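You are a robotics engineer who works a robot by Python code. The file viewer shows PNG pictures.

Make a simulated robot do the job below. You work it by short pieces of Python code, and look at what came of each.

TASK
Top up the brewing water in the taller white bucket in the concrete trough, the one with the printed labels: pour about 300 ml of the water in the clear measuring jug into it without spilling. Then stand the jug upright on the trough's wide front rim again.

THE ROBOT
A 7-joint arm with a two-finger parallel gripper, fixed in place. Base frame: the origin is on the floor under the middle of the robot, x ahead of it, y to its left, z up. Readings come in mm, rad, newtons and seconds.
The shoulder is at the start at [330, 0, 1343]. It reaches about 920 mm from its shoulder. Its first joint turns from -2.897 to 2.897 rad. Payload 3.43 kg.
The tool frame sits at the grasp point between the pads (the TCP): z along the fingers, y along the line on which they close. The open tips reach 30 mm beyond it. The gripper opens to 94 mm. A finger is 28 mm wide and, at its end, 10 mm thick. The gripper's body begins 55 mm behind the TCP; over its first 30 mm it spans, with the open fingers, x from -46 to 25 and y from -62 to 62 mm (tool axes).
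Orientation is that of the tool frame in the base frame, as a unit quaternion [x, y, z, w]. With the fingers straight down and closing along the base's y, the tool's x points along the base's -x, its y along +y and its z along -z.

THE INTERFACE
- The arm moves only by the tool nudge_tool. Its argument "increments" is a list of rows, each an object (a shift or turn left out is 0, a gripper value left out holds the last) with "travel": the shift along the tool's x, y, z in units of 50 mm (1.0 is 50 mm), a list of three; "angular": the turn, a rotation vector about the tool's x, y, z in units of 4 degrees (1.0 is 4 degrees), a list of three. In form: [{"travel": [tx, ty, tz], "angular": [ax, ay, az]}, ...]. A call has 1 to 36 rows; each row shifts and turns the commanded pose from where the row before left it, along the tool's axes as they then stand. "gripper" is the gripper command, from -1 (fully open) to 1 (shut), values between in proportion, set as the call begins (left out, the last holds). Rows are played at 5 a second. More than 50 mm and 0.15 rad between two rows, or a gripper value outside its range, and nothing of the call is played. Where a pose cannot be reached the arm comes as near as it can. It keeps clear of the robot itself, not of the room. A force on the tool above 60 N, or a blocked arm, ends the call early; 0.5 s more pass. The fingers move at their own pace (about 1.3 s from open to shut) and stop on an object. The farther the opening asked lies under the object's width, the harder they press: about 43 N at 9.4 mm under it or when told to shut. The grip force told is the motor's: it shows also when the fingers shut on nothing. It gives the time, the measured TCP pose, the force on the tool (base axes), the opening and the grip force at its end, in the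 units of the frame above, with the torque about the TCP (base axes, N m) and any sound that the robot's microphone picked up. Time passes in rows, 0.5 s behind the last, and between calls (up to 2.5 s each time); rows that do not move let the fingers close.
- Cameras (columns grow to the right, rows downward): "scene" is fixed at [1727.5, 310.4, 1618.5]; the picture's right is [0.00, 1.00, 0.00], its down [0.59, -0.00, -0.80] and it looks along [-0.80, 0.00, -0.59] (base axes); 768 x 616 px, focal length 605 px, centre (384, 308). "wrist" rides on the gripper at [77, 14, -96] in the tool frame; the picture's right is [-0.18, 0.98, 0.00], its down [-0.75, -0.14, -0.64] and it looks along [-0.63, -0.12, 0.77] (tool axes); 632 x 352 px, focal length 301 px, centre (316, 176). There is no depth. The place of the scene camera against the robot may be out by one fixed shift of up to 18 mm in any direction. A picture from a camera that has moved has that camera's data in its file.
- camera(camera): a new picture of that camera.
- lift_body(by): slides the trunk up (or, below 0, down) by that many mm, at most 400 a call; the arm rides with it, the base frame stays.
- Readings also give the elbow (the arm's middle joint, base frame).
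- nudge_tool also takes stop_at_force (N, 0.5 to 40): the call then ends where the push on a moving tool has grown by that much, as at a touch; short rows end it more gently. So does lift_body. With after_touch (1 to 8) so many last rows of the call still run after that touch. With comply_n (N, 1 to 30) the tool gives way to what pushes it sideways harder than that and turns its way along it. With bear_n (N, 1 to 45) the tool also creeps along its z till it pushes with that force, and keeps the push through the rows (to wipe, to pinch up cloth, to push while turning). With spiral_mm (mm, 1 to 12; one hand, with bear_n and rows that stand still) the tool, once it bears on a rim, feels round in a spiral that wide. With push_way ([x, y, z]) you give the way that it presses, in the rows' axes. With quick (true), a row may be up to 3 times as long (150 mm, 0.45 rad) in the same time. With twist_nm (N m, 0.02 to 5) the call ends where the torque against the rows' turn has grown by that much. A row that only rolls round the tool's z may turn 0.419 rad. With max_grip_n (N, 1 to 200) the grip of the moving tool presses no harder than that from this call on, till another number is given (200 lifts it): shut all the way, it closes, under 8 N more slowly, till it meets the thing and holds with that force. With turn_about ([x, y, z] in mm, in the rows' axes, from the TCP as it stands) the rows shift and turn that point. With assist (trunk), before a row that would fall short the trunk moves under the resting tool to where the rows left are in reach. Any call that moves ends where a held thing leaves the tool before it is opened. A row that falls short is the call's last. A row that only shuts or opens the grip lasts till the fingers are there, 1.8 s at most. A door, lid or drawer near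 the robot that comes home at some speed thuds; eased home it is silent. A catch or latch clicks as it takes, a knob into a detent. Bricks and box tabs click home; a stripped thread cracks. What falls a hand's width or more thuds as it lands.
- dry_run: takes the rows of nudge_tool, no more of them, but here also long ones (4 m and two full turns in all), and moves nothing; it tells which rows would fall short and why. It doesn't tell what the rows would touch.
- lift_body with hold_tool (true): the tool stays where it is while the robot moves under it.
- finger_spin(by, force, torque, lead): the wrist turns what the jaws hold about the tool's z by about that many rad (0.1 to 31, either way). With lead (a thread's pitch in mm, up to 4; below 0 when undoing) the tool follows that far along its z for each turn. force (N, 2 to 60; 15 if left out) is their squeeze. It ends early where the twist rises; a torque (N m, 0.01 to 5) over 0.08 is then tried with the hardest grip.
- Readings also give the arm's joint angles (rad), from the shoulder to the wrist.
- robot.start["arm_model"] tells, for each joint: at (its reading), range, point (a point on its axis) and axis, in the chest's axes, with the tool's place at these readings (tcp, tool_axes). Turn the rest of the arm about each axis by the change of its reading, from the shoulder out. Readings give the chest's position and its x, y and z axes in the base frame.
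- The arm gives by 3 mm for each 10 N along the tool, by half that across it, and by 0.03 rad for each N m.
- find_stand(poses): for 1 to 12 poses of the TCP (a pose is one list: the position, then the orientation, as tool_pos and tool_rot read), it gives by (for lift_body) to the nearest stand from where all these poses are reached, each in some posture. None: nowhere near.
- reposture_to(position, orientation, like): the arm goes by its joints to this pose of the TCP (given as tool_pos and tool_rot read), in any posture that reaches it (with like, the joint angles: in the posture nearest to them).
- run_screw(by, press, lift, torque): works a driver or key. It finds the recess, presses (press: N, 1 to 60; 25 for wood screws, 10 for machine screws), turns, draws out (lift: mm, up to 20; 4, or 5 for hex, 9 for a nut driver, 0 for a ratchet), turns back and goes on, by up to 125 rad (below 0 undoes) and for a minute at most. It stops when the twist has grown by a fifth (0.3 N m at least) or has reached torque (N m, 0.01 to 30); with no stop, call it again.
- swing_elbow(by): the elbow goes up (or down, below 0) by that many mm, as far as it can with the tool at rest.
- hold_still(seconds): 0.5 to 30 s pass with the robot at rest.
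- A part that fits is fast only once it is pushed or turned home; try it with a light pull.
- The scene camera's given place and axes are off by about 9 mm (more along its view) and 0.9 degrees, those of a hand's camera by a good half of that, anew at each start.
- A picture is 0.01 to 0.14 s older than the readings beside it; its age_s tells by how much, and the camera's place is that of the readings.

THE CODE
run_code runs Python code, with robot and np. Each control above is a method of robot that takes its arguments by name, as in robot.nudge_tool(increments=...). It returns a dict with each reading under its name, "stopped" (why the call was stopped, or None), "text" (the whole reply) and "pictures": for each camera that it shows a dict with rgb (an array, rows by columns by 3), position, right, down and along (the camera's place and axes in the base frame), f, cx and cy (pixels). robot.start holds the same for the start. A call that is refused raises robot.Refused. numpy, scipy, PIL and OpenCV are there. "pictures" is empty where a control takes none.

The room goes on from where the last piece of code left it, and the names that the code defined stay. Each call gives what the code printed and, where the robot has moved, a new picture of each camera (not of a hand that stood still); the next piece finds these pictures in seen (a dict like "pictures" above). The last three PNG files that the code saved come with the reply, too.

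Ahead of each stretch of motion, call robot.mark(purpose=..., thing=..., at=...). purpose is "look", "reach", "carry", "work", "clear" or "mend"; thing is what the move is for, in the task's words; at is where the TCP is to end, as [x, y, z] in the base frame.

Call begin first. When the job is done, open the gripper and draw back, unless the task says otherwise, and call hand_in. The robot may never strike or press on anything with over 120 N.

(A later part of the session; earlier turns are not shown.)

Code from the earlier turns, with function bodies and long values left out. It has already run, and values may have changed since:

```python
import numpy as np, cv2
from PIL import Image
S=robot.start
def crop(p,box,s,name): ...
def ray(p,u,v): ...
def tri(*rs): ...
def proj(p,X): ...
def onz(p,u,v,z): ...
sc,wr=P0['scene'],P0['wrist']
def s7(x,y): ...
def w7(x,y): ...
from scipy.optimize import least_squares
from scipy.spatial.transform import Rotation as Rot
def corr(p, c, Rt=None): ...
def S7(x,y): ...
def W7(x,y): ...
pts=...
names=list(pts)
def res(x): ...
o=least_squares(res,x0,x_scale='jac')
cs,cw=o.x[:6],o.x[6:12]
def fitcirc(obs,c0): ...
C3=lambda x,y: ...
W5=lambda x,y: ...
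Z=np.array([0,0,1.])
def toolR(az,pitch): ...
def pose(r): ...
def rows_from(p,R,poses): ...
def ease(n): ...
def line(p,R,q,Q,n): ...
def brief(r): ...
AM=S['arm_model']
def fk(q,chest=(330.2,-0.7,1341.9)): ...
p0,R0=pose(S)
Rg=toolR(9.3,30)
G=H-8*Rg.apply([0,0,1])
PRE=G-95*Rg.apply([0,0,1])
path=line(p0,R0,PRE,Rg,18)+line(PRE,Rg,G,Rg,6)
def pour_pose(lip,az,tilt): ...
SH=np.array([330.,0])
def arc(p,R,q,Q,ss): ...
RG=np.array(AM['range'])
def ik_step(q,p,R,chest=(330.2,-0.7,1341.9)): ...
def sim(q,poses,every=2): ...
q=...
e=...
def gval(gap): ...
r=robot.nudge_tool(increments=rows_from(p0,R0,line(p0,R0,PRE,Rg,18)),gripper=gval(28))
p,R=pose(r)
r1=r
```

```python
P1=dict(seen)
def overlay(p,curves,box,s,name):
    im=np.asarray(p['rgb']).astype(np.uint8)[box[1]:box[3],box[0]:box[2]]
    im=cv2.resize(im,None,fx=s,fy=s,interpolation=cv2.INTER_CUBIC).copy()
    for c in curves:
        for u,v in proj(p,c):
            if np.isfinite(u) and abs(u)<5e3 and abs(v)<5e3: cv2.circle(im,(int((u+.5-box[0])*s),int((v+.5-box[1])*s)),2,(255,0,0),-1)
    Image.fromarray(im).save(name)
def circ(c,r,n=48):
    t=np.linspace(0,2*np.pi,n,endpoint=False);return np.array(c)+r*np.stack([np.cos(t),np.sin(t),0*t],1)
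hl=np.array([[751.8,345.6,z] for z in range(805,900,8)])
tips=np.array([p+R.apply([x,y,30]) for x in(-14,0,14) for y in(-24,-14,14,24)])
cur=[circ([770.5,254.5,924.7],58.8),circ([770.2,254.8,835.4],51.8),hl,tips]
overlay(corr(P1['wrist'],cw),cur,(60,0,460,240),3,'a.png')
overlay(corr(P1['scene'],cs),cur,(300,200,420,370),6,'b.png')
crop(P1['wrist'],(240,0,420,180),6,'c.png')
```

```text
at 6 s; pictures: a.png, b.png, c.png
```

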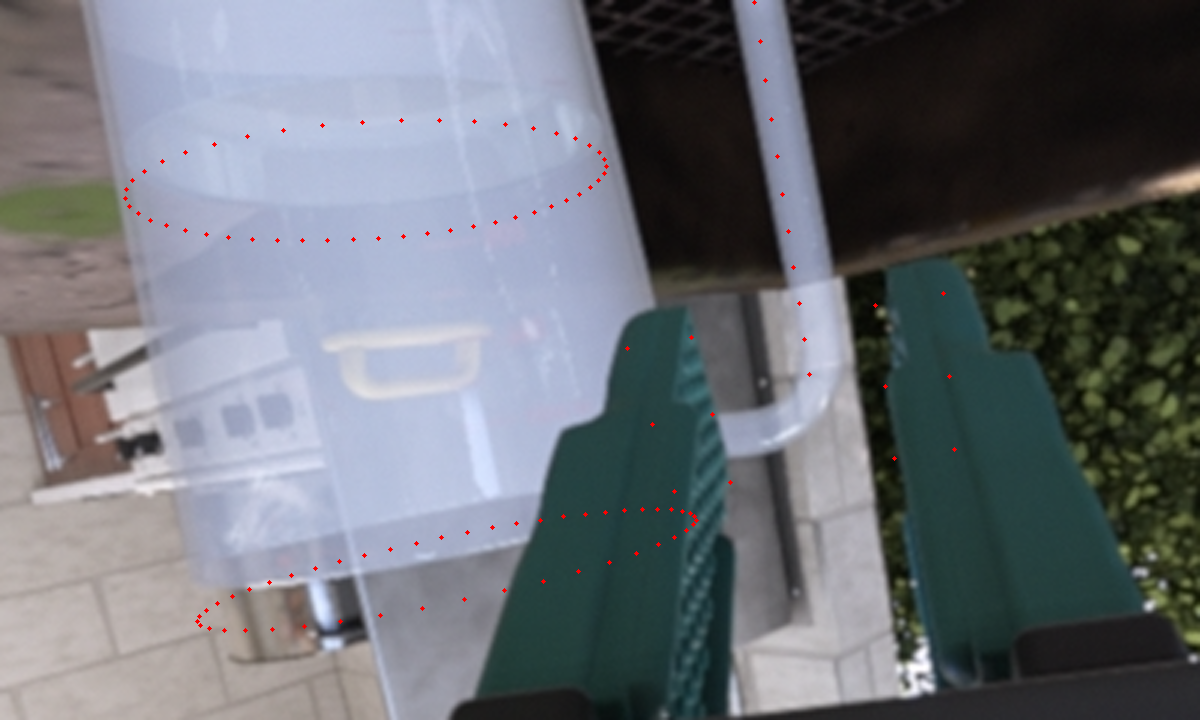

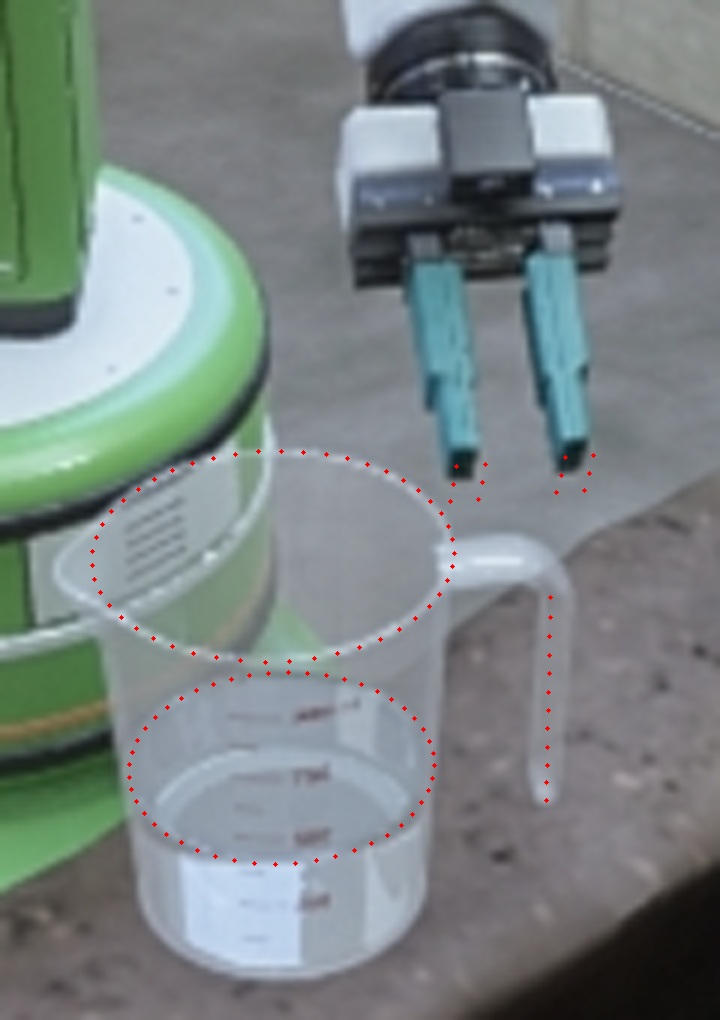

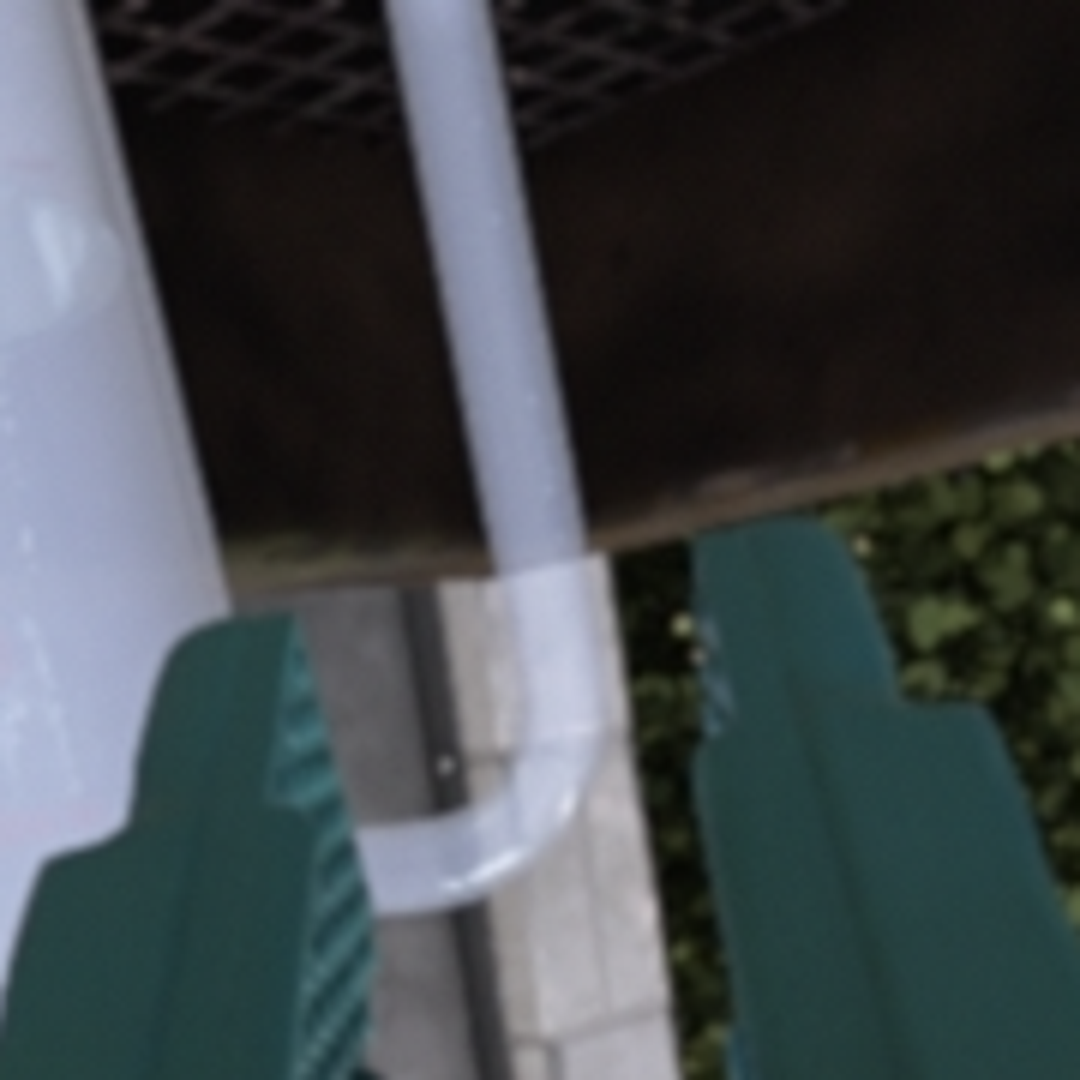

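```python
p1,R1=pose(r1)
A3=lambda x,y:(60+x/3-.5,y/3-.5)
C6=lambda x,y:(240+x/6-.5,y/6-.5)
B6=lambda x,y:(300+x/6-.5,200+y/6-.5)
def pdist(p,curve,uvs):
    c=proj(p,curve);a,b=c[:-1],c[1:];out=[]
    for uv in uvs:
        ab=b-a;t=np.clip(((uv-a)*ab).sum(1)/(ab*ab).sum(1),0,1);dv=uv-(a+t[:,None]*ab);i=np.argmin((dv*dv).sum(1))
        out.append(np.linalg.norm(dv[i])*np.sign(ab[i,0]*dv[i,1]-ab[i,1]*dv[i,0]))
    return np.array(out)
def cc(c,r):
    k=circ(c,r,120);return np.vstack([k,k[:1]])
def sil(p,uvs,c,z0,z1,r0,r1):
    out=[]
    for uv in uvs:
        o_,d=ray(p,*uv);t=np.linspace(0,1500,3000)[:,None];X=o_+t*d
        out.append(np.min(np.hypot(X[:,0]-c[0],X[:,1]-c[1])-(r0+(r1-r0)*(X[:,2]-z0)/(z1-z0))))
    return np.array(out)
rimS=[S7(*a) for a in[(420,143),(510,165),(580,225),(560,325),(480,372),(380,384),(290,372),(320,153)]]
rimW=[W7(*a) for a in[(370,357),(480,380),(560,460),(575,540),(520,630),(420,678),(330,683),(260,380)]]
baseS=[S7(*a) for a in[(236,680),(280,727),(390,757),(490,738),(555,685)]]
baseW=[W7(*a) for a in[(210,205),(260,150),(350,123),(430,145),(485,200)]]
watS=[S7(*a) for a in[(228,555),(280,600),(390,617),(490,607),(560,570),(390,398),(500,420),(270,435)]]
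watW=[W7(*a) for a in[(230,258),(290,220),(360,210),(440,230),(350,474)]]
bkS=[C3(*a) for a in[(136,205),(160,160),(270,129),(400,143),(500,182),(568,260),(530,308),(420,331),(300,319),(200,276)]]
bkW=[W5(*a) for a in[(995,162),(900,275),(820,420),(780,590),(810,700),(900,770),(990,787)]]
def res2(x,split=False):
    cs,cw=x[:6],x[6:12];jx,jy,z0,z1,r0,r1,zw,rw,hd,haz,fx,fz,fd,bx,by,bz,br,hs=x[12:30];X=x[30:].reshape(-1,3)
    a,b,b1=corr(sc,cs),corr(wr,cw),corr(P1['wrist'],cw);r={}
    r['pts']=np.concatenate([np.r_[proj(a,Xi)[0]-pts[n][0],proj(b,Xi)[0]-pts[n][1]] for n,Xi in zip(names,X)])/0.7
    r['tips0']=np.concatenate([proj(a,p0+R0.apply([-14,s*52.4,fz]))[0]-uv for s,uv in((-1,(337.8,70.2)),(1,(389.8,70.4)))])/0.7
    r['tips1']=np.concatenate([proj(a,p1+R1.apply([0,s*19.5,fz]))[0]-uv for s,uv in((-1,B6(462,462)),(1,B6(571,455)))])/0.5
    r['wt']=np.concatenate([proj(b1,p1+R1.apply([fx,s*(14.1+fd),fz]))[0]-uv for s,uv in((-1,C6(297,614)),(1,C6(693,537)))]+[proj(b,p0+R0.apply([fx,s*(46.95+fd),fz]))[0]-uv for s,uv in((-1,(218,114)),(1,(434,74.5)))])/1.5
    rim,base,wat=cc([jx,jy,z1],r1),cc([jx,jy,z0],r0),cc([jx,jy,zw],rw)
    r['rim']=np.r_[pdist(a,rim,rimS),pdist(b,rim,rimW),pdist(b1,rim,[A3(430,557),A3(520,540),A3(530,495)])/3]/0.7
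    r['base']=np.r_[pdist(a,base,baseS),pdist(b,base,baseW)]/0.7
    r['wat']=np.r_[pdist(a,wat,watS),pdist(b,wat,watW),pdist(b1,wat,[A3(330,78),A3(440,76),A3(300,203),A3(480,192)])/2]/0.7
    r['sil']=sil(b1,[A3(84,0),A3(140,330),C6(78,0),C6(232,610)],(jx,jy),z0,z1,r0,r1)/1.5
    u=np.array([np.cos(haz),np.sin(haz),0]);hl=np.array([np.array([jx,jy,z])+(hd+hs*(z-850)/50)*u for z in(780,930)])
    r['h']=np.r_[pdist(b1,hl,[C6(438,0),C6(540,560)]),pdist(a,hl,[B6(545,790),B6(554,630)])*1.5,pdist(b,hl,[W7(630,220),W7(670,350)])*1.5]
    sp=X[0]-[jx,jy,0];r['sp']=np.array([sp[0]*u[1]-sp[1]*u[0]])/1.5
    bk=cc([bx,by,bz],br);r['bk']=np.r_[pdist(a,bk,bkS),pdist(b,bk,bkW)]/1.0
    r['pri']=np.r_[cs[:3]/10,cs[3:]/0.01,cw[:3]/3.5,cw[3:]/0.006,(fx-14)/2,(fz-30)/2,fd/1,(X[3,2]-X[4,2])/2,(X[5,2]-X[4,2])/2,(X[3,2]-z0)/3]
    return r if split else np.concatenate(list(r.values()))
x0=np.r_[cs,cw,770,254,782,924,50.3,58.8,835,51.8,94,np.radians(100),14,30,0.5,622,771,996,142,0,o.x[12:]]
o2=least_squares(res2,x0,x_scale='jac',loss='soft_l1',diff_step=None)
cs,cw=o2.x[:6],o2.x[6:12];print(cs,cw,o2.cost)
print(dict(zip('jx,jy,z0,z1,r0,r1,zw,rw,hd,haz,fx,fz,fd,bx,by,bz,br,hs'.split(','),o2.x[12:30].round(3).tolist())))
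for n,X in zip(names,o2.x[30:].reshape(-1,3)):print(n,X.round(1))
for k,v in res2(o2.x,True).items():print(k,v.round(1))
```

```text
[ 12.058  22.192 -12.314  -0.005   0.005  -0.01 ] [-3.52   2.605  8.239  0.001 -0.002 -0.   ] 20.003270578101198
{'jx': 777.991, 'jy': 255.018, 'z0': 777.244, 'z1': 920.146, 'r0': 50.282, 'r1': 59.726, 'zw': 830.672, 'rw': 51.744, 'hd': 94.338, 'haz': 1.699, 'fx': 13.81, 'fz': 29.784, 'fd': 0.337, 'bx': 627.291, 'by': 775.863, 'bz': 994.318, 'br': 144.75, 'hs': 1.585}
spout [786.7 184.4 917.4]
htip [759.4 347.2 801.2]
hroot [767.3 312.  908.6]
spot [759.7 332.3 775.9]
spot2 [797.9 168.3 774.9]
green [986.5  53.7 774.1]
labelTR [689.7 649.7 838.8]
labelBR [691.  653.6 752.4]
pts [-0.5  0.1  0.6  0.1 -0.   0.   0.  -0.   0.2 -0.  -0.2  0.   0.2  0.1 -0.2 -0.1 -1.  -0.2  1.4 -0.2 -0.  -0.2  0.   0.3 -0.4  0.2  0.3  0.  -0.5
  0.2  0.4  0. ]
tips0 [-0.  -0.2 -0.6  0.2]
tips1 [ 0.   0.1  0.1 -0.4]
wt [-0.2  0.3  0.   1.1  0.3 -1.2 -0.1 -0.4]
rim [-0.2 -0.6 -1.8 -0.9 -0.  -0.6 -0.7 -0.8  0.2  0.5 -0.2  0.8  1.   0.8  0.6  0.3  0.5  0.3  0.3]
base [ 0.2 -0.3 -0.3 -0.1 -0.1 -0.   0.2  0.5 -0.   0. ]
wat [ 0.3  0.4 -0.9  1.   2.9  0.8  0.2  0.3 -0.2  0.  -0.3 -0.5 -0.7 -0.4 -0.4 -1.4 -0.5]
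sil [-0.3  0.3 -0.2  0.3]
h [ 0.2 -0.2 -0.3 -0.6 -0.6 -0.3]
sp [-0.3]
bk [ 0.4  0.1  0.1 -0.3 -0.6  0.3 -0.2 -0.1  0.6 -0.6  0.   0.6 -0.3 -0.7 -0.   0.6 -0.1]
pri [ 1.2  2.2 -1.2 -0.5  0.5 -1.  -1.   0.7  2.4  0.2 -0.3 -0.  -0.1 -0.1  0.3  0.5 -0.4 -0.5]
at 6 s; pictures: none, as the robot has not moved
```

```python
a_g=np.array([np.cos(np.radians(9.3)),np.sin(np.radians(9.3)),0])
Rg=Rot.from_rotvec(a_g*np.radians(-1.5))*toolR(9.3,30)
H=np.array([762.,348.2,852.]);G=H-6*Rg.apply([0,0,1])
print(G,R1.inv().apply(G-p1),Rg.apply([0,1,0]))
robot.mark(purpose='reach',thing='handle of the clear measuring jug',at=[float(v) for v in G])
r=robot.nudge_tool(increments=rows_from(p1,R1,line(p1,R1,G,Rg,10))+[{}]*4);brief(r)
p,R=pose(r);print(p-G,np.degrees((R*Rg.inv()).as_rotvec()))
r2=r
```

```text
[756.859 347.438 854.999] [  0.697   0.001 112.262] [-0.162  0.987 -0.026]
{'stopped': None, 'time': 8.9, 'tool_pos': [757.8, 348.0, 856.4], 'tool_rot': [-0.077, 0.863, 0.03, 0.498], 'ft_force': [-0.7, -0.5, 0.1], 'mean force': [-0.14, -0.06, 0.19], 'torque': [0.03, -0.02, 0.02], 'finger_gap': 28.2, 'finger_force': 0.1, 'joint angles': [-0.354, 1.375, -2.36, 1.482, -2.773, 1.379, -0.789], 'elbow': [660.1, 148.1, 1236.3], "joints allow a turn about the tool's z of": [3.84, -2.269], 'trunk travel left (down, up)': [-529.0, 81.0], 'chest position': [330.0, -0.8, 1334.6]}
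[0.941 0.562 1.401] [0.048 0.152 0.071]
at 9 s; pictures: scene, wrist
```

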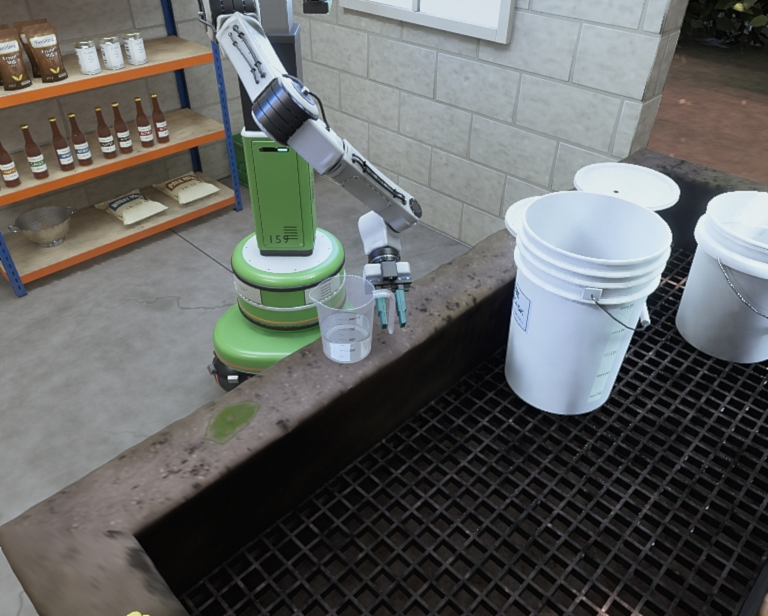

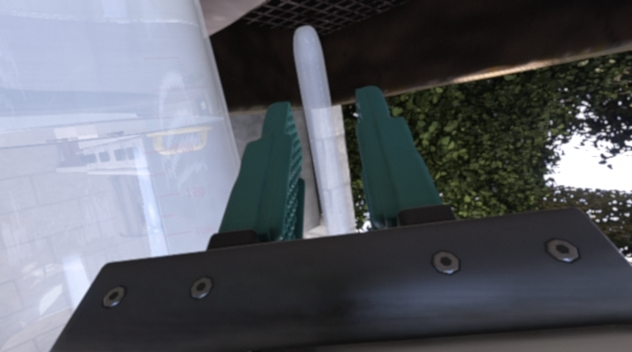

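```python
P2=dict(seen);p2,R2=pose(r2)
b2=corr(P2['wrist'],cw);A=corr(sc,cs);B=corr(wr,cw)
T,e=tri(ray(b2,305,29),ray(A,*pts['htip'][0]),ray(B,*pts['htip'][1]));print(T,e,R2.inv().apply(T-p2))
hl=np.array([[762,348.2+1.6*(z-850)/50,z] for z in range(802,900,8)])
mid=np.array([p2+R2.apply([x,0,6]) for x in(-14,0,14)])
overlay(b2,[hl,mid,circ([778,255,830.7],51.7)],(0,0,460,260),3,'a.png')
crop(P2['scene'],(300,230,430,370),7,'b.png')
```

```text
[760.2 347.  804. ] [2.6, 1.7, 2.2] [44.223 -0.071 28.229]
at 9 s; pictures: a.png, b.png
```

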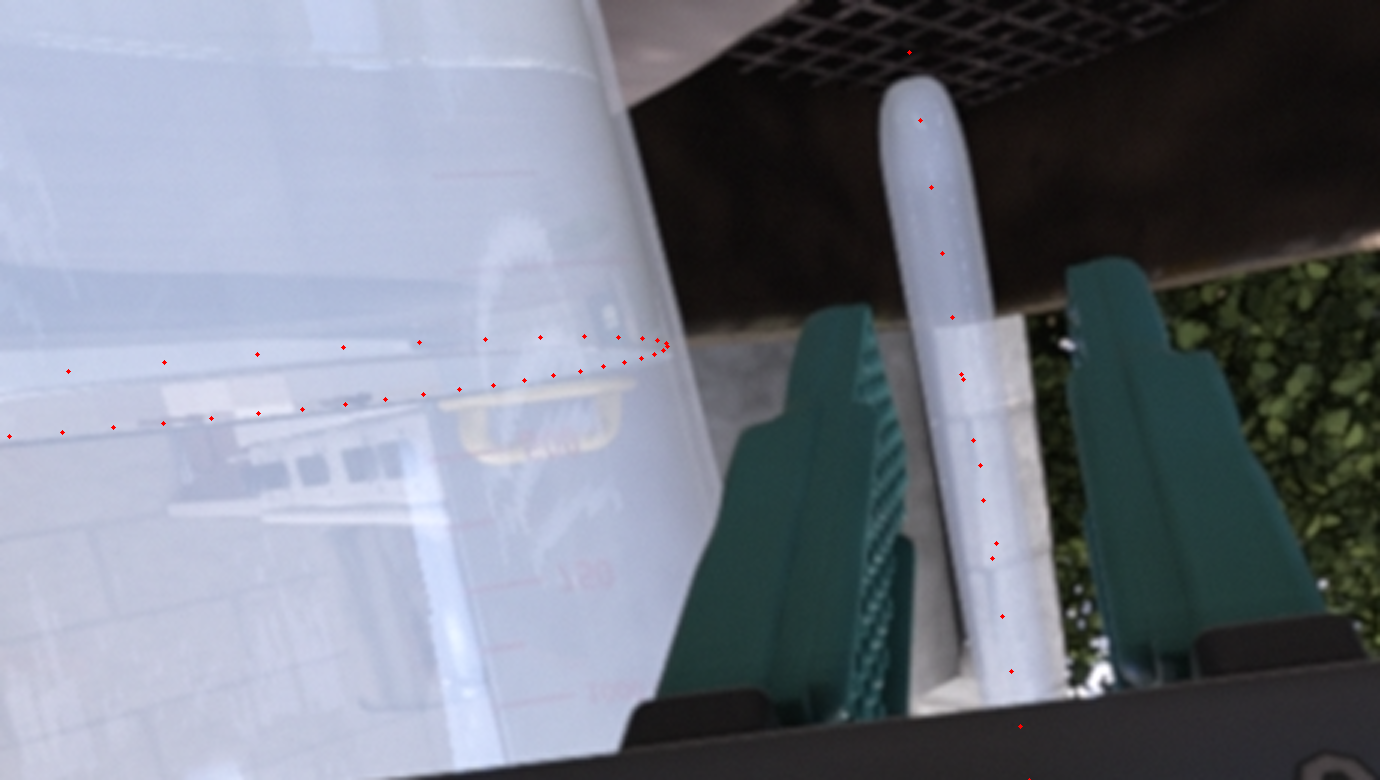

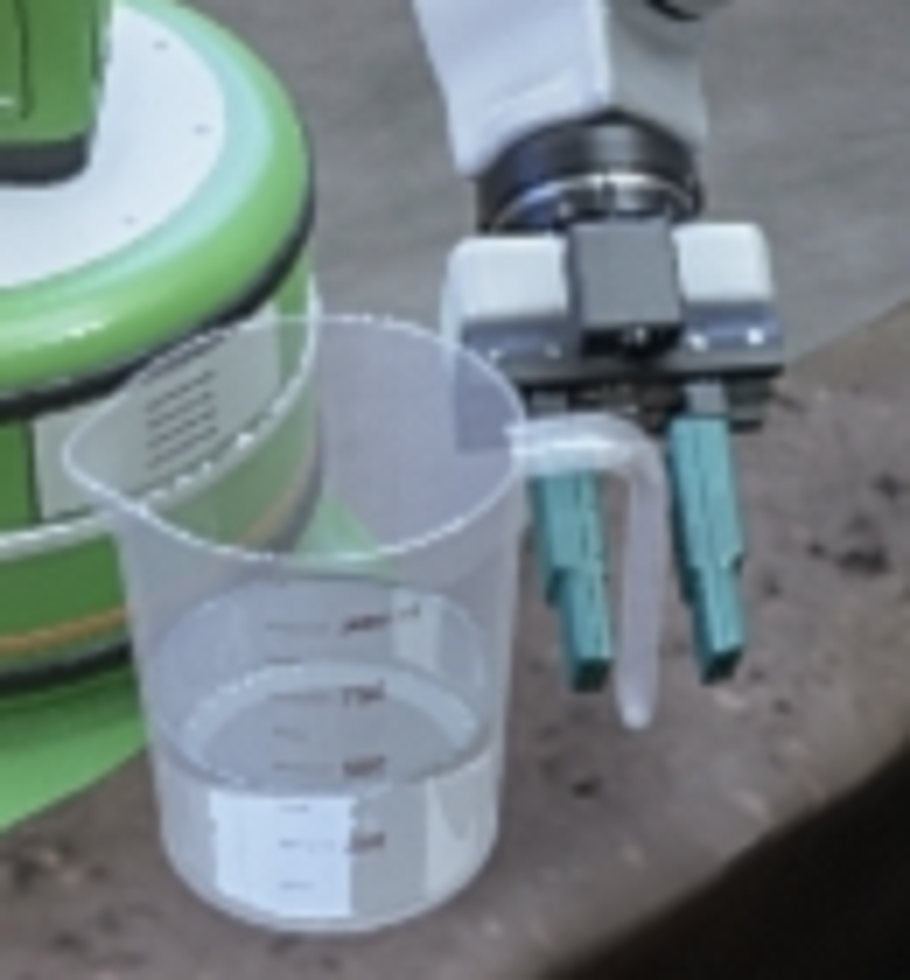

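```python
r=robot.nudge_tool(increments=[{}]*5,gripper=1);brief(r);r3=r
```

```text
{'stopped': None, 'time': 10.7, 'tool_pos': [758.0, 347.8, 856.0], 'tool_rot': [-0.076, 0.863, 0.03, 0.498], 'ft_force': [0.5, -1.4, 0.9], 'mean force': [0.33, -0.63, 0.25], 'torque': [0.02, -0.03, -0.03], 'finger_gap': 13.7, 'finger_force': 43.4, 'joint angles': [-0.354, 1.374, -2.36, 1.48, -2.773, 1.379, -0.789], 'elbow': [660.1, 148.1, 1236.3], "joints allow a turn about the tool's z of": [3.84, -2.269], 'trunk travel left (down, up)': [-529.0, 81.0], 'chest position': [330.0, -0.8, 1334.6]}
at 11 s; pictures: scene, wrist
```

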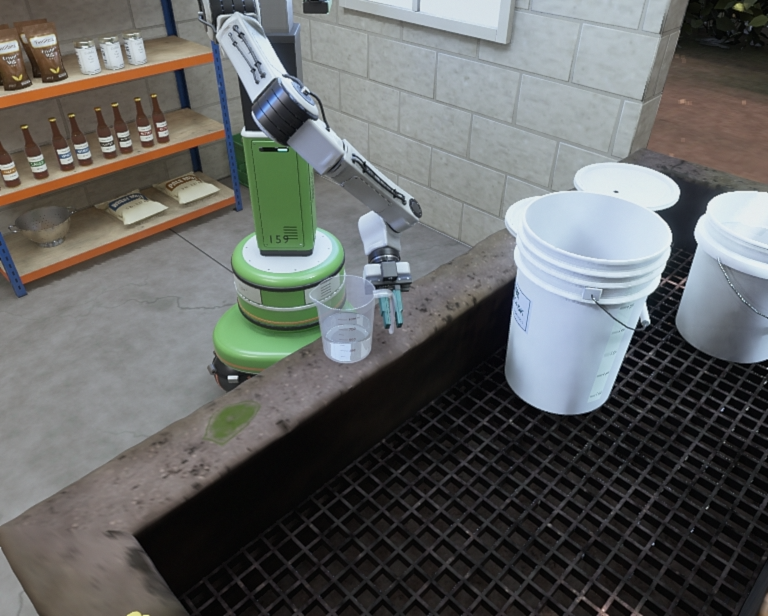

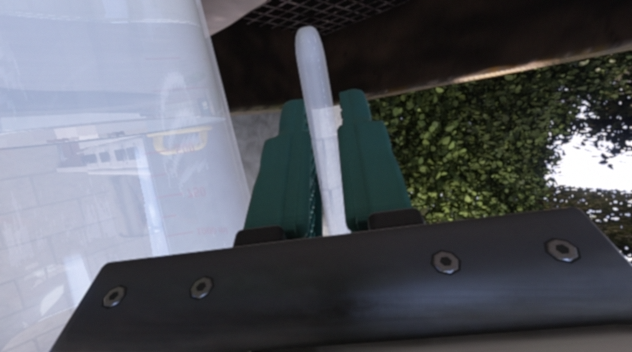

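```python
p3,R3=pose(r3);P3=dict(seen)
L1=p3+[0,0,70]
robot.mark(purpose='carry',thing='clear measuring jug',at=[470.,815.,1130.])
r=robot.nudge_tool(increments=rows_from(p3,R3,line(p3,R3,L1,R3,9)));brief(r)
r=robot.hold_still(seconds=3);brief(r);r4=r
p,R=pose(r);print(p-L1,np.degrees((R*R3.inv()).as_rotvec()))
```

```text
{'stopped': None, 'time': 13.2, 'tool_pos': [758.7, 347.6, 924.4], 'tool_rot': [-0.076, 0.863, 0.033, 0.498], 'ft_force': [-0.3, 0.9, -4.7], 'torque': [0.5, 0.12, -0.02], 'finger_gap': 13.6, 'finger_force': 43.4, 'joint angles': [-0.309, 1.531, -2.321, 1.662, -2.688, 1.429, -0.808], 'elbow': [675.4, 139.5, 1291.9], "joints allow a turn about the tool's z of": [4.014, -2.269], 'trunk travel left (down, up)': [-529.0, 81.0], 'chest position': [330.1, -0.7, 1334.5]}
{'stopped': None, 'time': 16.2, 'tool_pos': [757.3, 348.3, 924.9], 'tool_rot': [-0.077, 0.862, 0.032, 0.5], 'ft_force': [-0.4, 0.2, -5.1], 'mean force': [-0.05, -0.02, -5.5], 'torque': [0.5, 0.13, 0.02], 'finger_gap': 13.6, 'finger_force': 43.2, 'joint angles': [-0.314, 1.529, -2.321, 1.658, -2.69, 1.435, -0.81], 'elbow': [673.2, 138.6, 1293.9], 'trunk travel left (down, up)': [-529.0, 81.0], 'chest position': [330.1, -0.7, 1334.5]}
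[-0.7  0.5 -1.1] [ 0.162 -0.241  0.215]
at 16 s; pictures: scene, wrist
```

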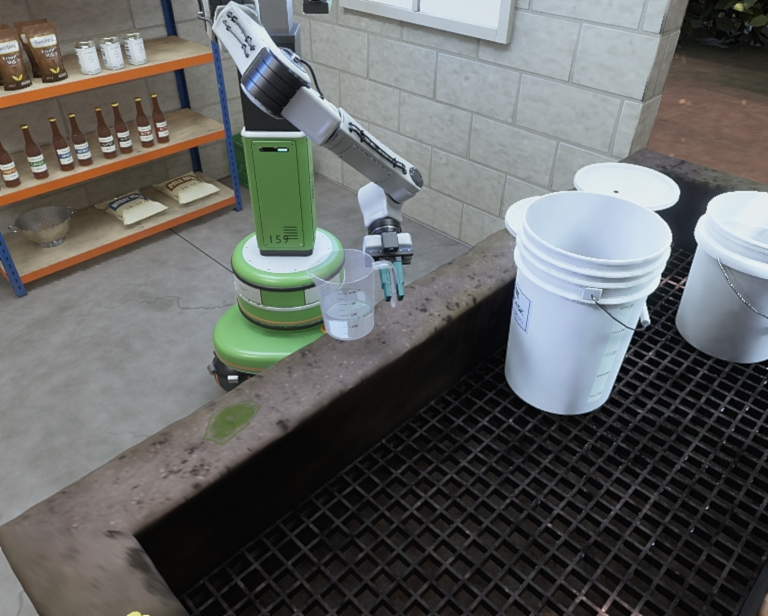

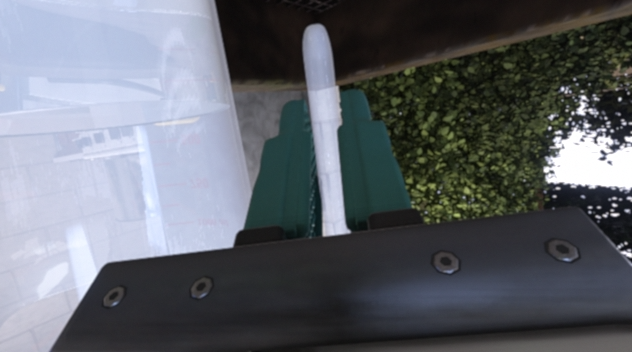

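```python
P4=dict(seen);p4,R4=pose(r4)
JC=np.array([778.,255.3,777.2]);jaz=np.radians(99.3);ju=np.array([np.cos(jaz),np.sin(jaz),0])
def jug_curves():
    t=np.linspace(0,2*np.pi,40,endpoint=False)
    return [circ(JC+[0,0,143],59.2,40),circ(JC,50.3,40),np.array([[786.7+2,184.6,917.4]]),np.array([[761,347.6+1.6*(z-850)/50+1,z] for z in range(803,900,8)])]
def jug_now(p,R,sag):
    # jug points as gripped at (p3,R3), sagged about the grip axis, carried to (p,R)
    Rs=Rot.from_rotvec(a_g*np.radians(sag));Hc=np.array([761,348.3,854.])
    return [R.apply(R3.inv().apply(Rs.apply(c-Hc)+Hc-p3))+p for c in jug_curves()]
overlay(corr(P4['scene'],cs),jug_now(p4,R4,4),(290,220,430,350),7,'a.png')
overlay(corr(P4['wrist'],cw),jug_now(p4,R4,4),(0,0,460,260),3,'b.png')
# volume model
g=np.arange(-75,75,1.);zz=np.arange(2.5,143,1.)
Xg,Yg,Zg=np.meshgrid(g+.5,g+.5,zz,indexing='ij')
rr=48.9+(57.8-48.9)*Zg/143
ang=np.arctan2(Yg,Xg)
spo=12*np.clip((Zg-108)/35,0,1)**1.5*np.exp(-(ang/0.35)**2)
ins=np.hypot(Xg,Yg)<rr+spo
Xi,Zi=Xg[ins],Zg[ins]
print('level vol',[(h,round((Zi<h).sum()/1000)) for h in(18,34,50,53.5,65,94,120)])
def vol(t,head=0):
    t=np.radians(t);h=-Xi*np.sin(t)+Zi*np.cos(t);return (h<(-69.8*np.sin(t)+141*np.cos(t))+head).sum()/1000
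print([(t,round(vol(t))) for t in range(45,90,2)])
```

```text
level vol [(18, 123), (34, 252), (50, 385), (53.5, 411), (65, 515), (94, 779), (120, 1032)]
[(45, 589), (47, 543), (49, 497), (51, 449), (53, 401), (55, 354), (57, 309), (59, 267), (61, 226), (63, 189), (65, 154), (67, 123), (69, 94), (71, 68), (73, 46), (75, 28), (77, 13), (79, 4), (81, 0), (83, 0), (85, 0), (87, 0), (89, 0)]
at 16 s; pictures: a.png, b.png
```

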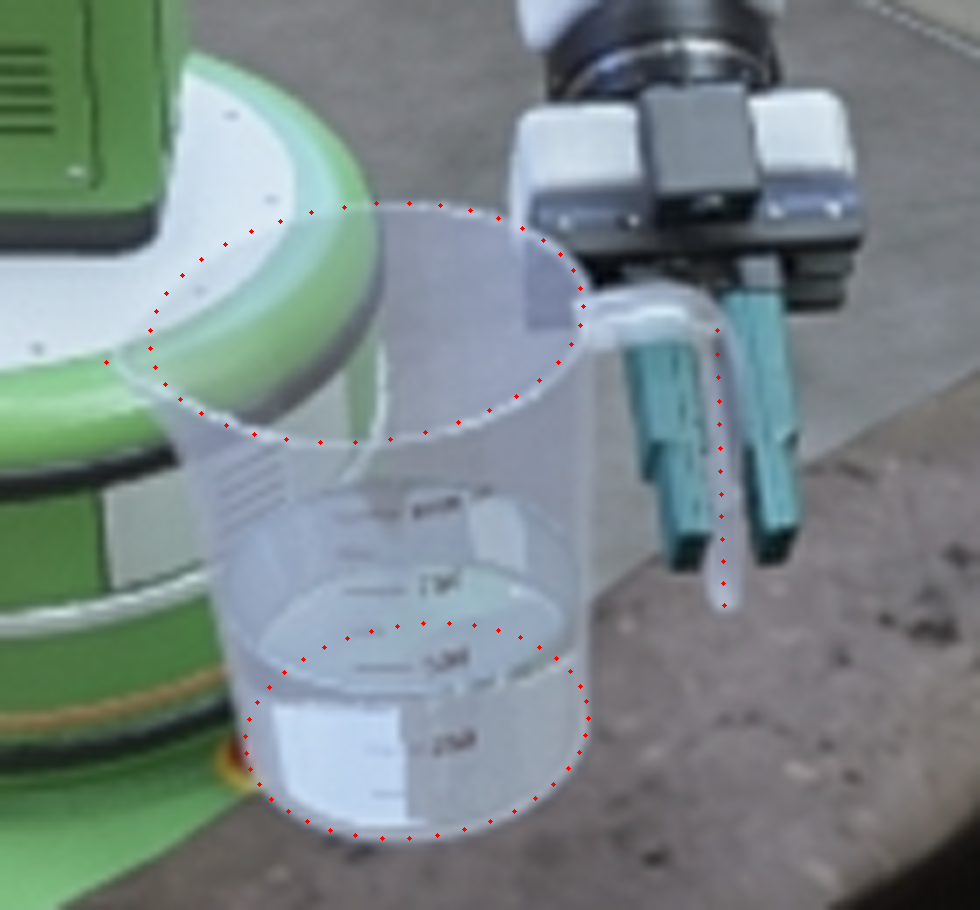

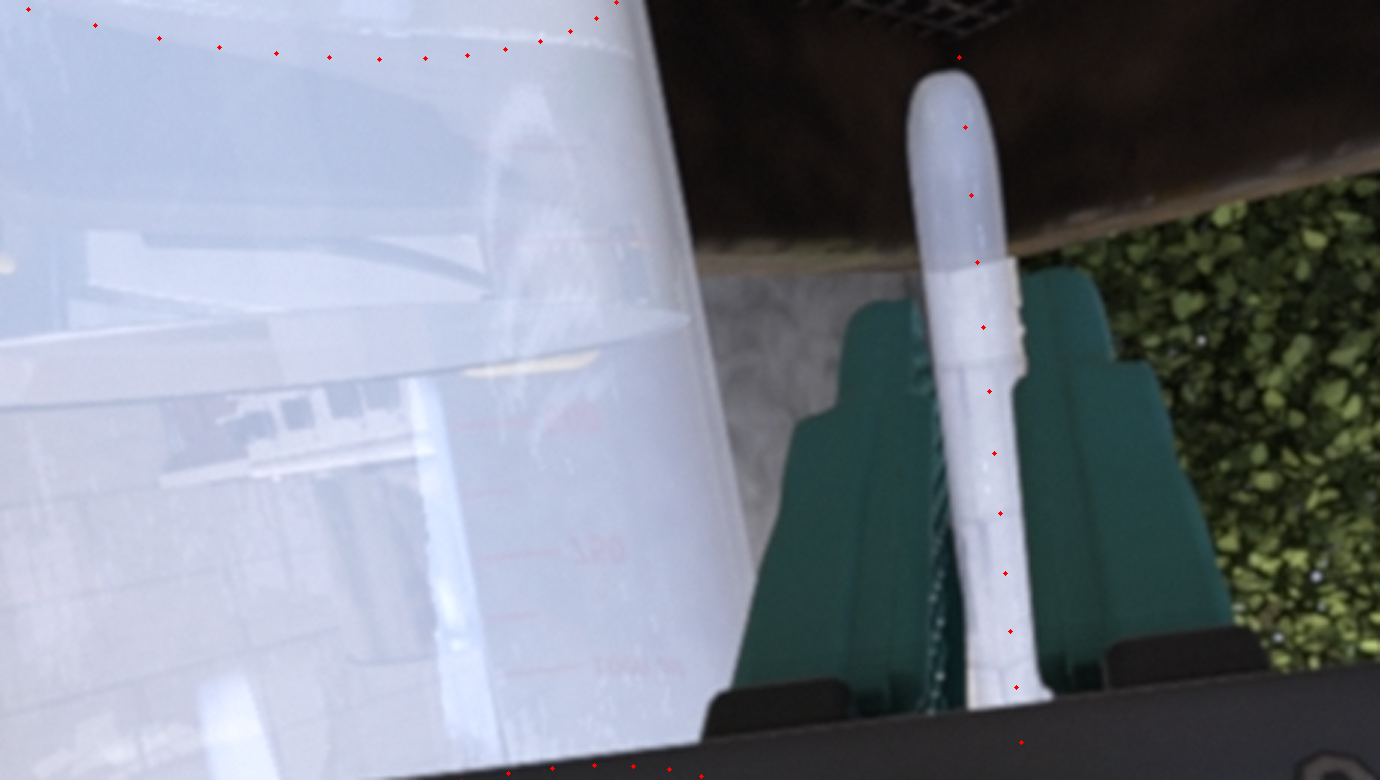

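```python
BC=np.array([627.,776.,994.]);AZ=70
lip_t=R3.inv().apply(jug_now(p3,R3,3)[2][0]-p3);print(lip_t)
def hand(az,t):
    return Rot.from_rotvec(Z*np.radians(az-9.3))*Rot.from_rotvec(a_g*np.radians(t))*R3
def lipz(t):return np.interp(t,[0,20,40,50,60,70],[1175,1150,1115,1094,1074,1058])
LXY=[629,770]
def ppose(t):
    R=hand(AZ,t);return np.array(LXY+[lipz(t)])-R.apply(lip_t),R
def sm(s,a,b):
    s=np.clip((s-a)/(b-a),0,1);return .5-.5*np.cos(np.pi*s)
def carry(pa,ta,pb,tb,s):
    a0,a1=[np.arctan2(*(v[:2]-SH)[::-1]) for v in(pa,pb)];r0,r1=[np.linalg.norm(v[:2]-SH) for v in (pa,pb)]
    h=sm(s,0.05,0.95);a=a0+(a1-a0)*h;r=r0+(r1-r0)*h
    z=pa[2]+(pb[2]-pa[2])*sm(s,0,0.55)
    return np.array([SH[0]+r*np.cos(a),SH[1]+r*np.sin(a),z]),hand(9.3+(AZ-9.3)*sm(s,0.05,0.9),ta+(tb-ta)*sm(s,0.55,1))
def clearance(p,R):
    X=np.vstack(jug_now(p,R,4)+[p+R.apply(v) for v in([107,14,-96],[77,14,-70],[25,62,-55],[25,-62,-55],[14,0,30],[60,0,-205])])
    d=np.hypot(X[:,0]-BC[0],X[:,1]-BC[1])-160;h=X[:,2]-BC[2]
    return np.where((d>0)&(h>0),np.hypot(d,h),np.maximum(d,h)).min().round()
pe,Re=ppose(40);print(pe)
cp=[carry(p4,0,pe,40,s) for s in np.arange(1,33)/32]
print([clearance(*c) for c in cp]);print([clearance(*ppose(t)) for t in range(40,76,5)])
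rows=rows_from(p4,R4,cp);print(max(np.linalg.norm(x['travel'])*50 for x in rows),max(np.linalg.norm(x['angular'])*4 for x in rows))
print(robot.dry_run(increments=rows_from(p4,R4,cp+[ppose(t) for t in(50,60,68,76)]))['text'])
```

```text
[ -44.003 -170.316  -20.928]
[ 474.141  822.189 1183.387]
[np.float64(221.0), np.float64(221.0), np.float64(219.0), np.float64(214.0), np.float64(207.0), np.float64(198.0), np.float64(187.0), np.float64(178.0), np.float64(171.0), np.float64(167.0), np.float64(165.0), np.float64(159.0), np.float64(147.0), np.float64(138.0), np.float64(130.0), np.float64(117.0), np.float64(109.0), np.float64(106.0), np.float64(102.0), np.float64(95.0), np.float64(88.0), np.float64(81.0), np.float64(73.0), np.float64(65.0), np.float64(57.0), np.float64(50.0), np.float64(44.0), np.float64(39.0), np.float64(36.0), np.float64(34.0), np.float64(32.0), np.float64(32.0)]
[np.float64(32.0), np.float64(32.0), np.float64(32.0), np.float64(34.0), np.float64(35.0), np.float64(39.0), np.float64(44.0), np.float64(56.0)]
32.71774938505093 4.6548293737438655
would fall short: row 20 (row 20: the arm would meet the robot's body; short by 10.0 mm and 0.017 rad; another posture of the arm reaches the last pose; with assist the robot looks for a place from which the rows are in reach)
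at 16 s; pictures: scene, wrist
```

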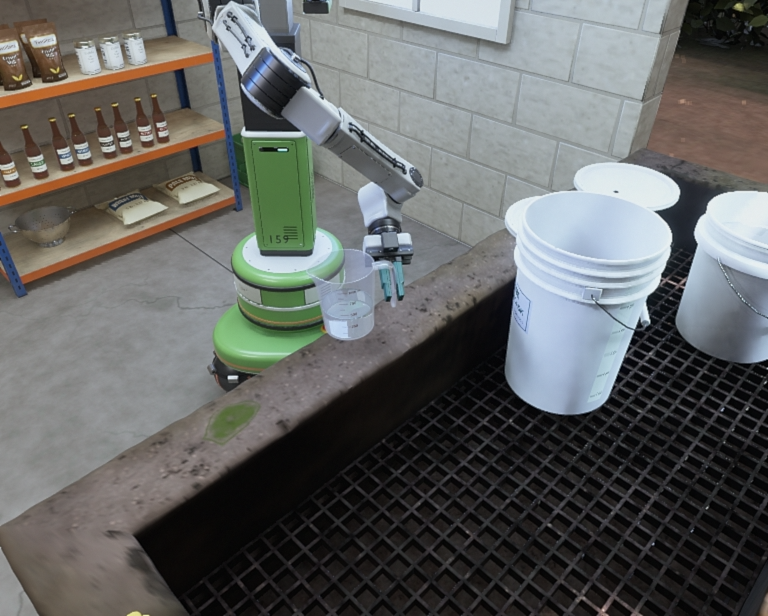

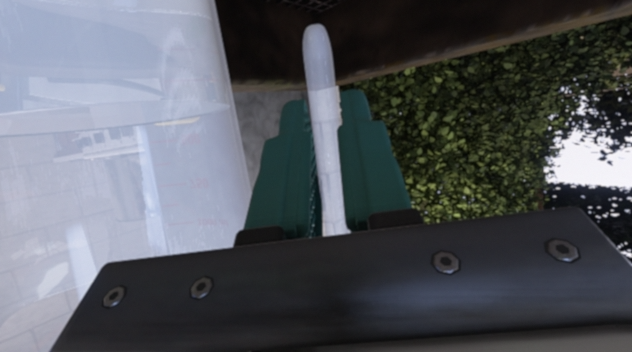

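```python
def carry(pa,ta,pb,tb,s,zs=0.55,ts=0.55,dz=0,dr=0):
    a0,a1=[np.arctan2(*(v[:2]-SH)[::-1]) for v in(pa,pb)];r0,r1=[np.linalg.norm(v[:2]-SH) for v in (pa,pb)]
    h=sm(s,0.05,0.95);a=a0+(a1-a0)*h;r=r0+(r1-r0)*h+dr*np.sin(np.pi*h)
    z=pa[2]+(pb[2]+dz-pa[2])*(1-(1-sm(s,0,zs))**1.3)
    return np.array([SH[0]+r*np.cos(a),SH[1]+r*np.sin(a),z]),hand(9.3+(AZ-9.3)*sm(s,0.05,0.9),ta+(tb-ta)*sm(s,ts,1))
for zs,ts,dr in[(0.55,0.55,0),(0.75,0.55,0),(0.9,0.55,0),(0.75,0.4,0),(0.9,0.4,0),(0.8,0.4,30),(0.8,0.4,-30)]:
  for dz in(0,25):
    cp=[carry(p4,0,pe,40,s,zs,ts,dz,dr) for s in np.arange(1,33)/32]
    print(zs,ts,dr,dz,min(clearance(*c) for c in cp[:24]),min(clearance(*c) for c in cp),robot.dry_run(increments=rows_from(p4,R4,cp+[ppose(t) for t in(50,60,68,76)]))['text'][:110])
```

```text
0.55 0.55 0 0 65.0 32.0 would fall short: row 20 (row 20: the arm would meet the robot's body; short by 20.0 mm and 0.035 rad; another
0.55 0.55 0 25 90.0 57.0 would fall short: row 20 (row 20: the arm would meet the robot's body; short by 10.0 mm and 0.017 rad; another
0.75 0.55 0 0 65.0 32.0 would fall short: row 20 (row 20: the arm would meet the robot's body; short by 20.0 mm and 0.035 rad; another
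0.75 0.55 0 25 90.0 57.0 would fall short: row 20 (row 20: the arm would meet the robot's body; short by 20.0 mm and 0.035 rad; another
0.9 0.55 0 0 46.0 32.0 every row is in reach
0.9 0.55 0 25 62.0 57.0 would fall short: row 20 (row 20: the arm would meet the robot's body; short by 31.0 mm and 0.07 rad; another 
0.75 0.4 0 0 50.0 32.0 every row is in reach
0.75 0.4 0 25 75.0 57.0 would fall short: row 21 (row 21: the arm would meet the robot's body; short by 10.0 mm and 0.017 rad; another
0.9 0.4 0 0 38.0 32.0 every row is in reach
0.9 0.4 0 25 57.0 57.0 would fall short: row 21 (row 21: the arm would meet the robot's body; short by 21.0 mm and 0.052 rad; another
0.8 0.4 30 0 49.0 32.0 every row is in reach
0.8 0.4 30 25 74.0 57.0 would fall short: row 20 (row 20: the arm would meet the robot's body; short by 10.0 mm and 0.017 rad; another
0.8 0.4 -30 0 49.0 32.0 would fall short: row 22 (row 22: the arm would meet the robot's body; short by 10.0 mm and 0.017 rad; another
0.8 0.4 -30 25 74.0 57.0 would fall short: row 22 (row 22: the arm would meet the robot's body; short by 17.0 mm and 0.035 rad; another
at 16 s; pictures: scene, wrist
```

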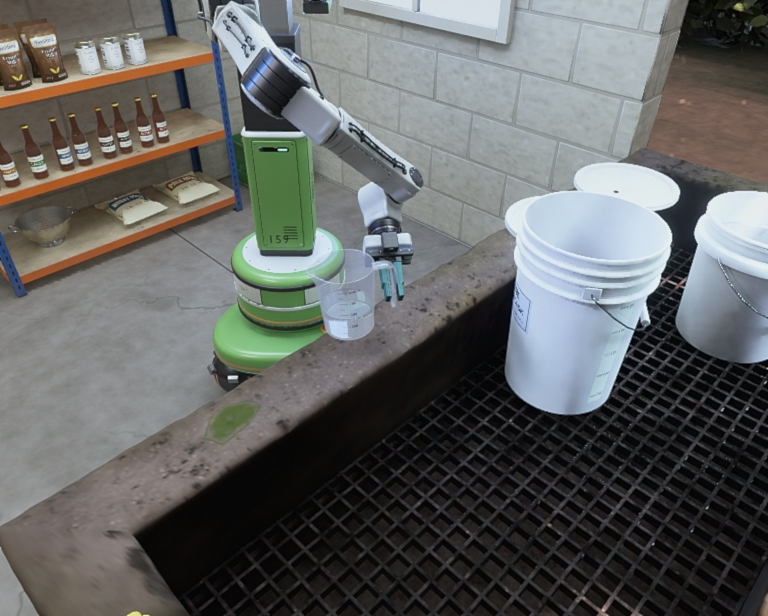

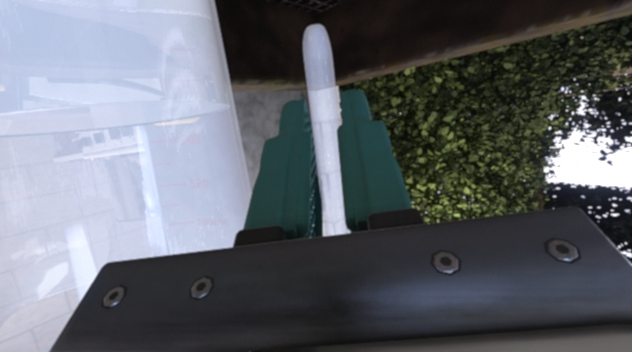

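```python
UP=np.array([0,0,75.])
for zs,ts,dr in[(0.6,0.5,0),(0.75,0.45,0),(0.7,0.45,20)]:
  for dz in(0,30,55):
    cp=[carry(p4+UP,0,pe,40,s,zs,ts,dz,dr) for s in np.arange(1,31)/30]
    print(zs,ts,dr,dz,min(clearance(*c) for c in cp[:22]),min(clearance(*c) for c in cp),robot.dry_run(increments=rows_from(p4+UP,R4,cp+[ppose(t) for t in(48,56,62,68,74,80)]))['text'][:110])
q=sim(r4['joint angles'],[(a-UP+[0,0,7.4],b) for a,b in [carry(p4+UP,0,pe,40,s,.7,.45) for s in np.arange(1,31)/30]+[ppose(t) for t in range(43,80,3)]],3)
```

```text
0.6 0.5 0 0 62.0 32.0 would fall short: row 34, 35, 36 (row 34: joint 7 at its end (1 is at the shoulder); short by 3.0 mm and 0.035
0.6 0.5 0 30 92.0 62.0 would fall short: row 34, 35, 36 (row 34: joint 7 at its end (1 is at the shoulder); short by 4.0 mm and 0.035
0.6 0.5 0 55 117.0 87.0 would fall short: row 19, 35, 36 (row 19: the arm would meet the robot's body; short by 22.0 mm and 0.052 rad;
0.75 0.45 0 0 57.0 32.0 would fall short: row 34, 35, 36 (row 34: joint 7 at its end (1 is at the shoulder); short by 3.0 mm and 0.035
0.75 0.45 0 30 87.0 62.0 would fall short: row 34, 35, 36 (row 34: joint 7 at its end (1 is at the shoulder); short by 4.0 mm and 0.035
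0.75 0.45 0 55 112.0 87.0 would fall short: row 34, 35, 36 (row 34: joint 7 at its end (1 is at the shoulder); short by 4.0 mm and 0.035
0.7 0.45 20 0 57.0 32.0 would fall short: row 34, 35, 36 (row 34: joint 7 at its end (1 is at the shoulder); short by 4.0 mm and 0.035
0.7 0.45 20 30 87.0 62.0 would fall short: row 34, 35, 36 (row 34: joint 7 at its end (1 is at the shoulder); short by 3.0 mm and 0.035
0.7 0.45 20 55 112.0 87.0 would fall short: row 35, 36 (row 35: joint 7 at its end (1 is at the shoulder); short by 15.0 mm and 0.105 ra
2 [757. 352. 944.] [-0.31  1.55 -2.31  1.67 -2.67  1.43 -0.83] el [ 674.  140. 1310.] wr [ 582.  324. 1047.] 0.0
5 [754. 381. 976.] [-0.33  1.62 -2.27  1.7  -2.64  1.39 -0.88] el [ 672.  147. 1335.] wr [ 582.  341. 1079.] 0.0
8 [ 744.  436. 1019.] [-0.38  1.7  -2.22  1.68 -2.6   1.31 -0.99] el [ 664.  164. 1366.] wr [ 578.  374. 1122.] 0.0
11 [ 721.  512. 1062.] [-0.46  1.76 -2.16  1.61 -2.56  1.17 -1.13] el [ 647.  190. 1391.] wr [ 569.  422. 1165.] 0.0
14 [ 680.  598. 1095.] [-0.57  1.78 -2.11  1.47 -2.51  1.   -1.29] el [ 622.  224. 1399.] wr [ 549.  479. 1198.] 0.0
17 [ 624.  681. 1112.] [-0.68  1.74 -2.05  1.29 -2.47  0.79 -1.4 ] el [ 596.  257. 1387.] wr [ 526.  533. 1215.] 0.0
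20 [ 562.  749. 1116.] [-0.79  1.66 -1.99  1.08 -2.39  0.55 -1.48] el [ 566.  287. 1362.] wr [ 504.  579. 1215.] 0.0
23 [ 509.  796. 1116.] [-0.91  1.6  -1.98  0.85 -2.16  0.3  -1.62] el [ 532.  313. 1337.] wr [ 486.  614. 1208.] 0.0
26 [ 478.  819. 1116.] [-0.98  1.54 -2.03  0.69 -1.72  0.13 -1.93] el [ 509.  325. 1316.] wr [ 474.  632. 1200.] 0.0
29 [ 474.  822. 1116.] [-0.97  1.5  -1.98  0.66 -1.6   0.11 -2.07] el [ 510.  323. 1303.] wr [ 474.  634. 1196.] 0.0
32 [ 486.  818. 1122.] [-0.89  1.34 -1.66  0.68 -1.35  0.11 -2.55] el [ 528.  302. 1253.] wr [ 497.  625. 1191.] 0.0
35 [ 502.  812. 1126.] [-0.87  1.17 -1.34  0.69 -1.19  0.17 -2.92] el [ 525.  287. 1206.] wr [ 522.  616. 1183.] 0.0
38 [ 520.  805. 1130.] [-0.95  1.   -0.76  0.66 -1.43  0.35 -3.  ] el [ 498.  281. 1164.] wr [ 548.  607. 1173.] 0.076
41 [ 541.  798. 1142.] [-1.05  0.93 -0.35  0.65 -1.54  0.48 -3.  ] el [ 478.  282. 1149.] wr [ 574.  597. 1169.] 0.161
at 16 s; pictures: scene, wrist
```

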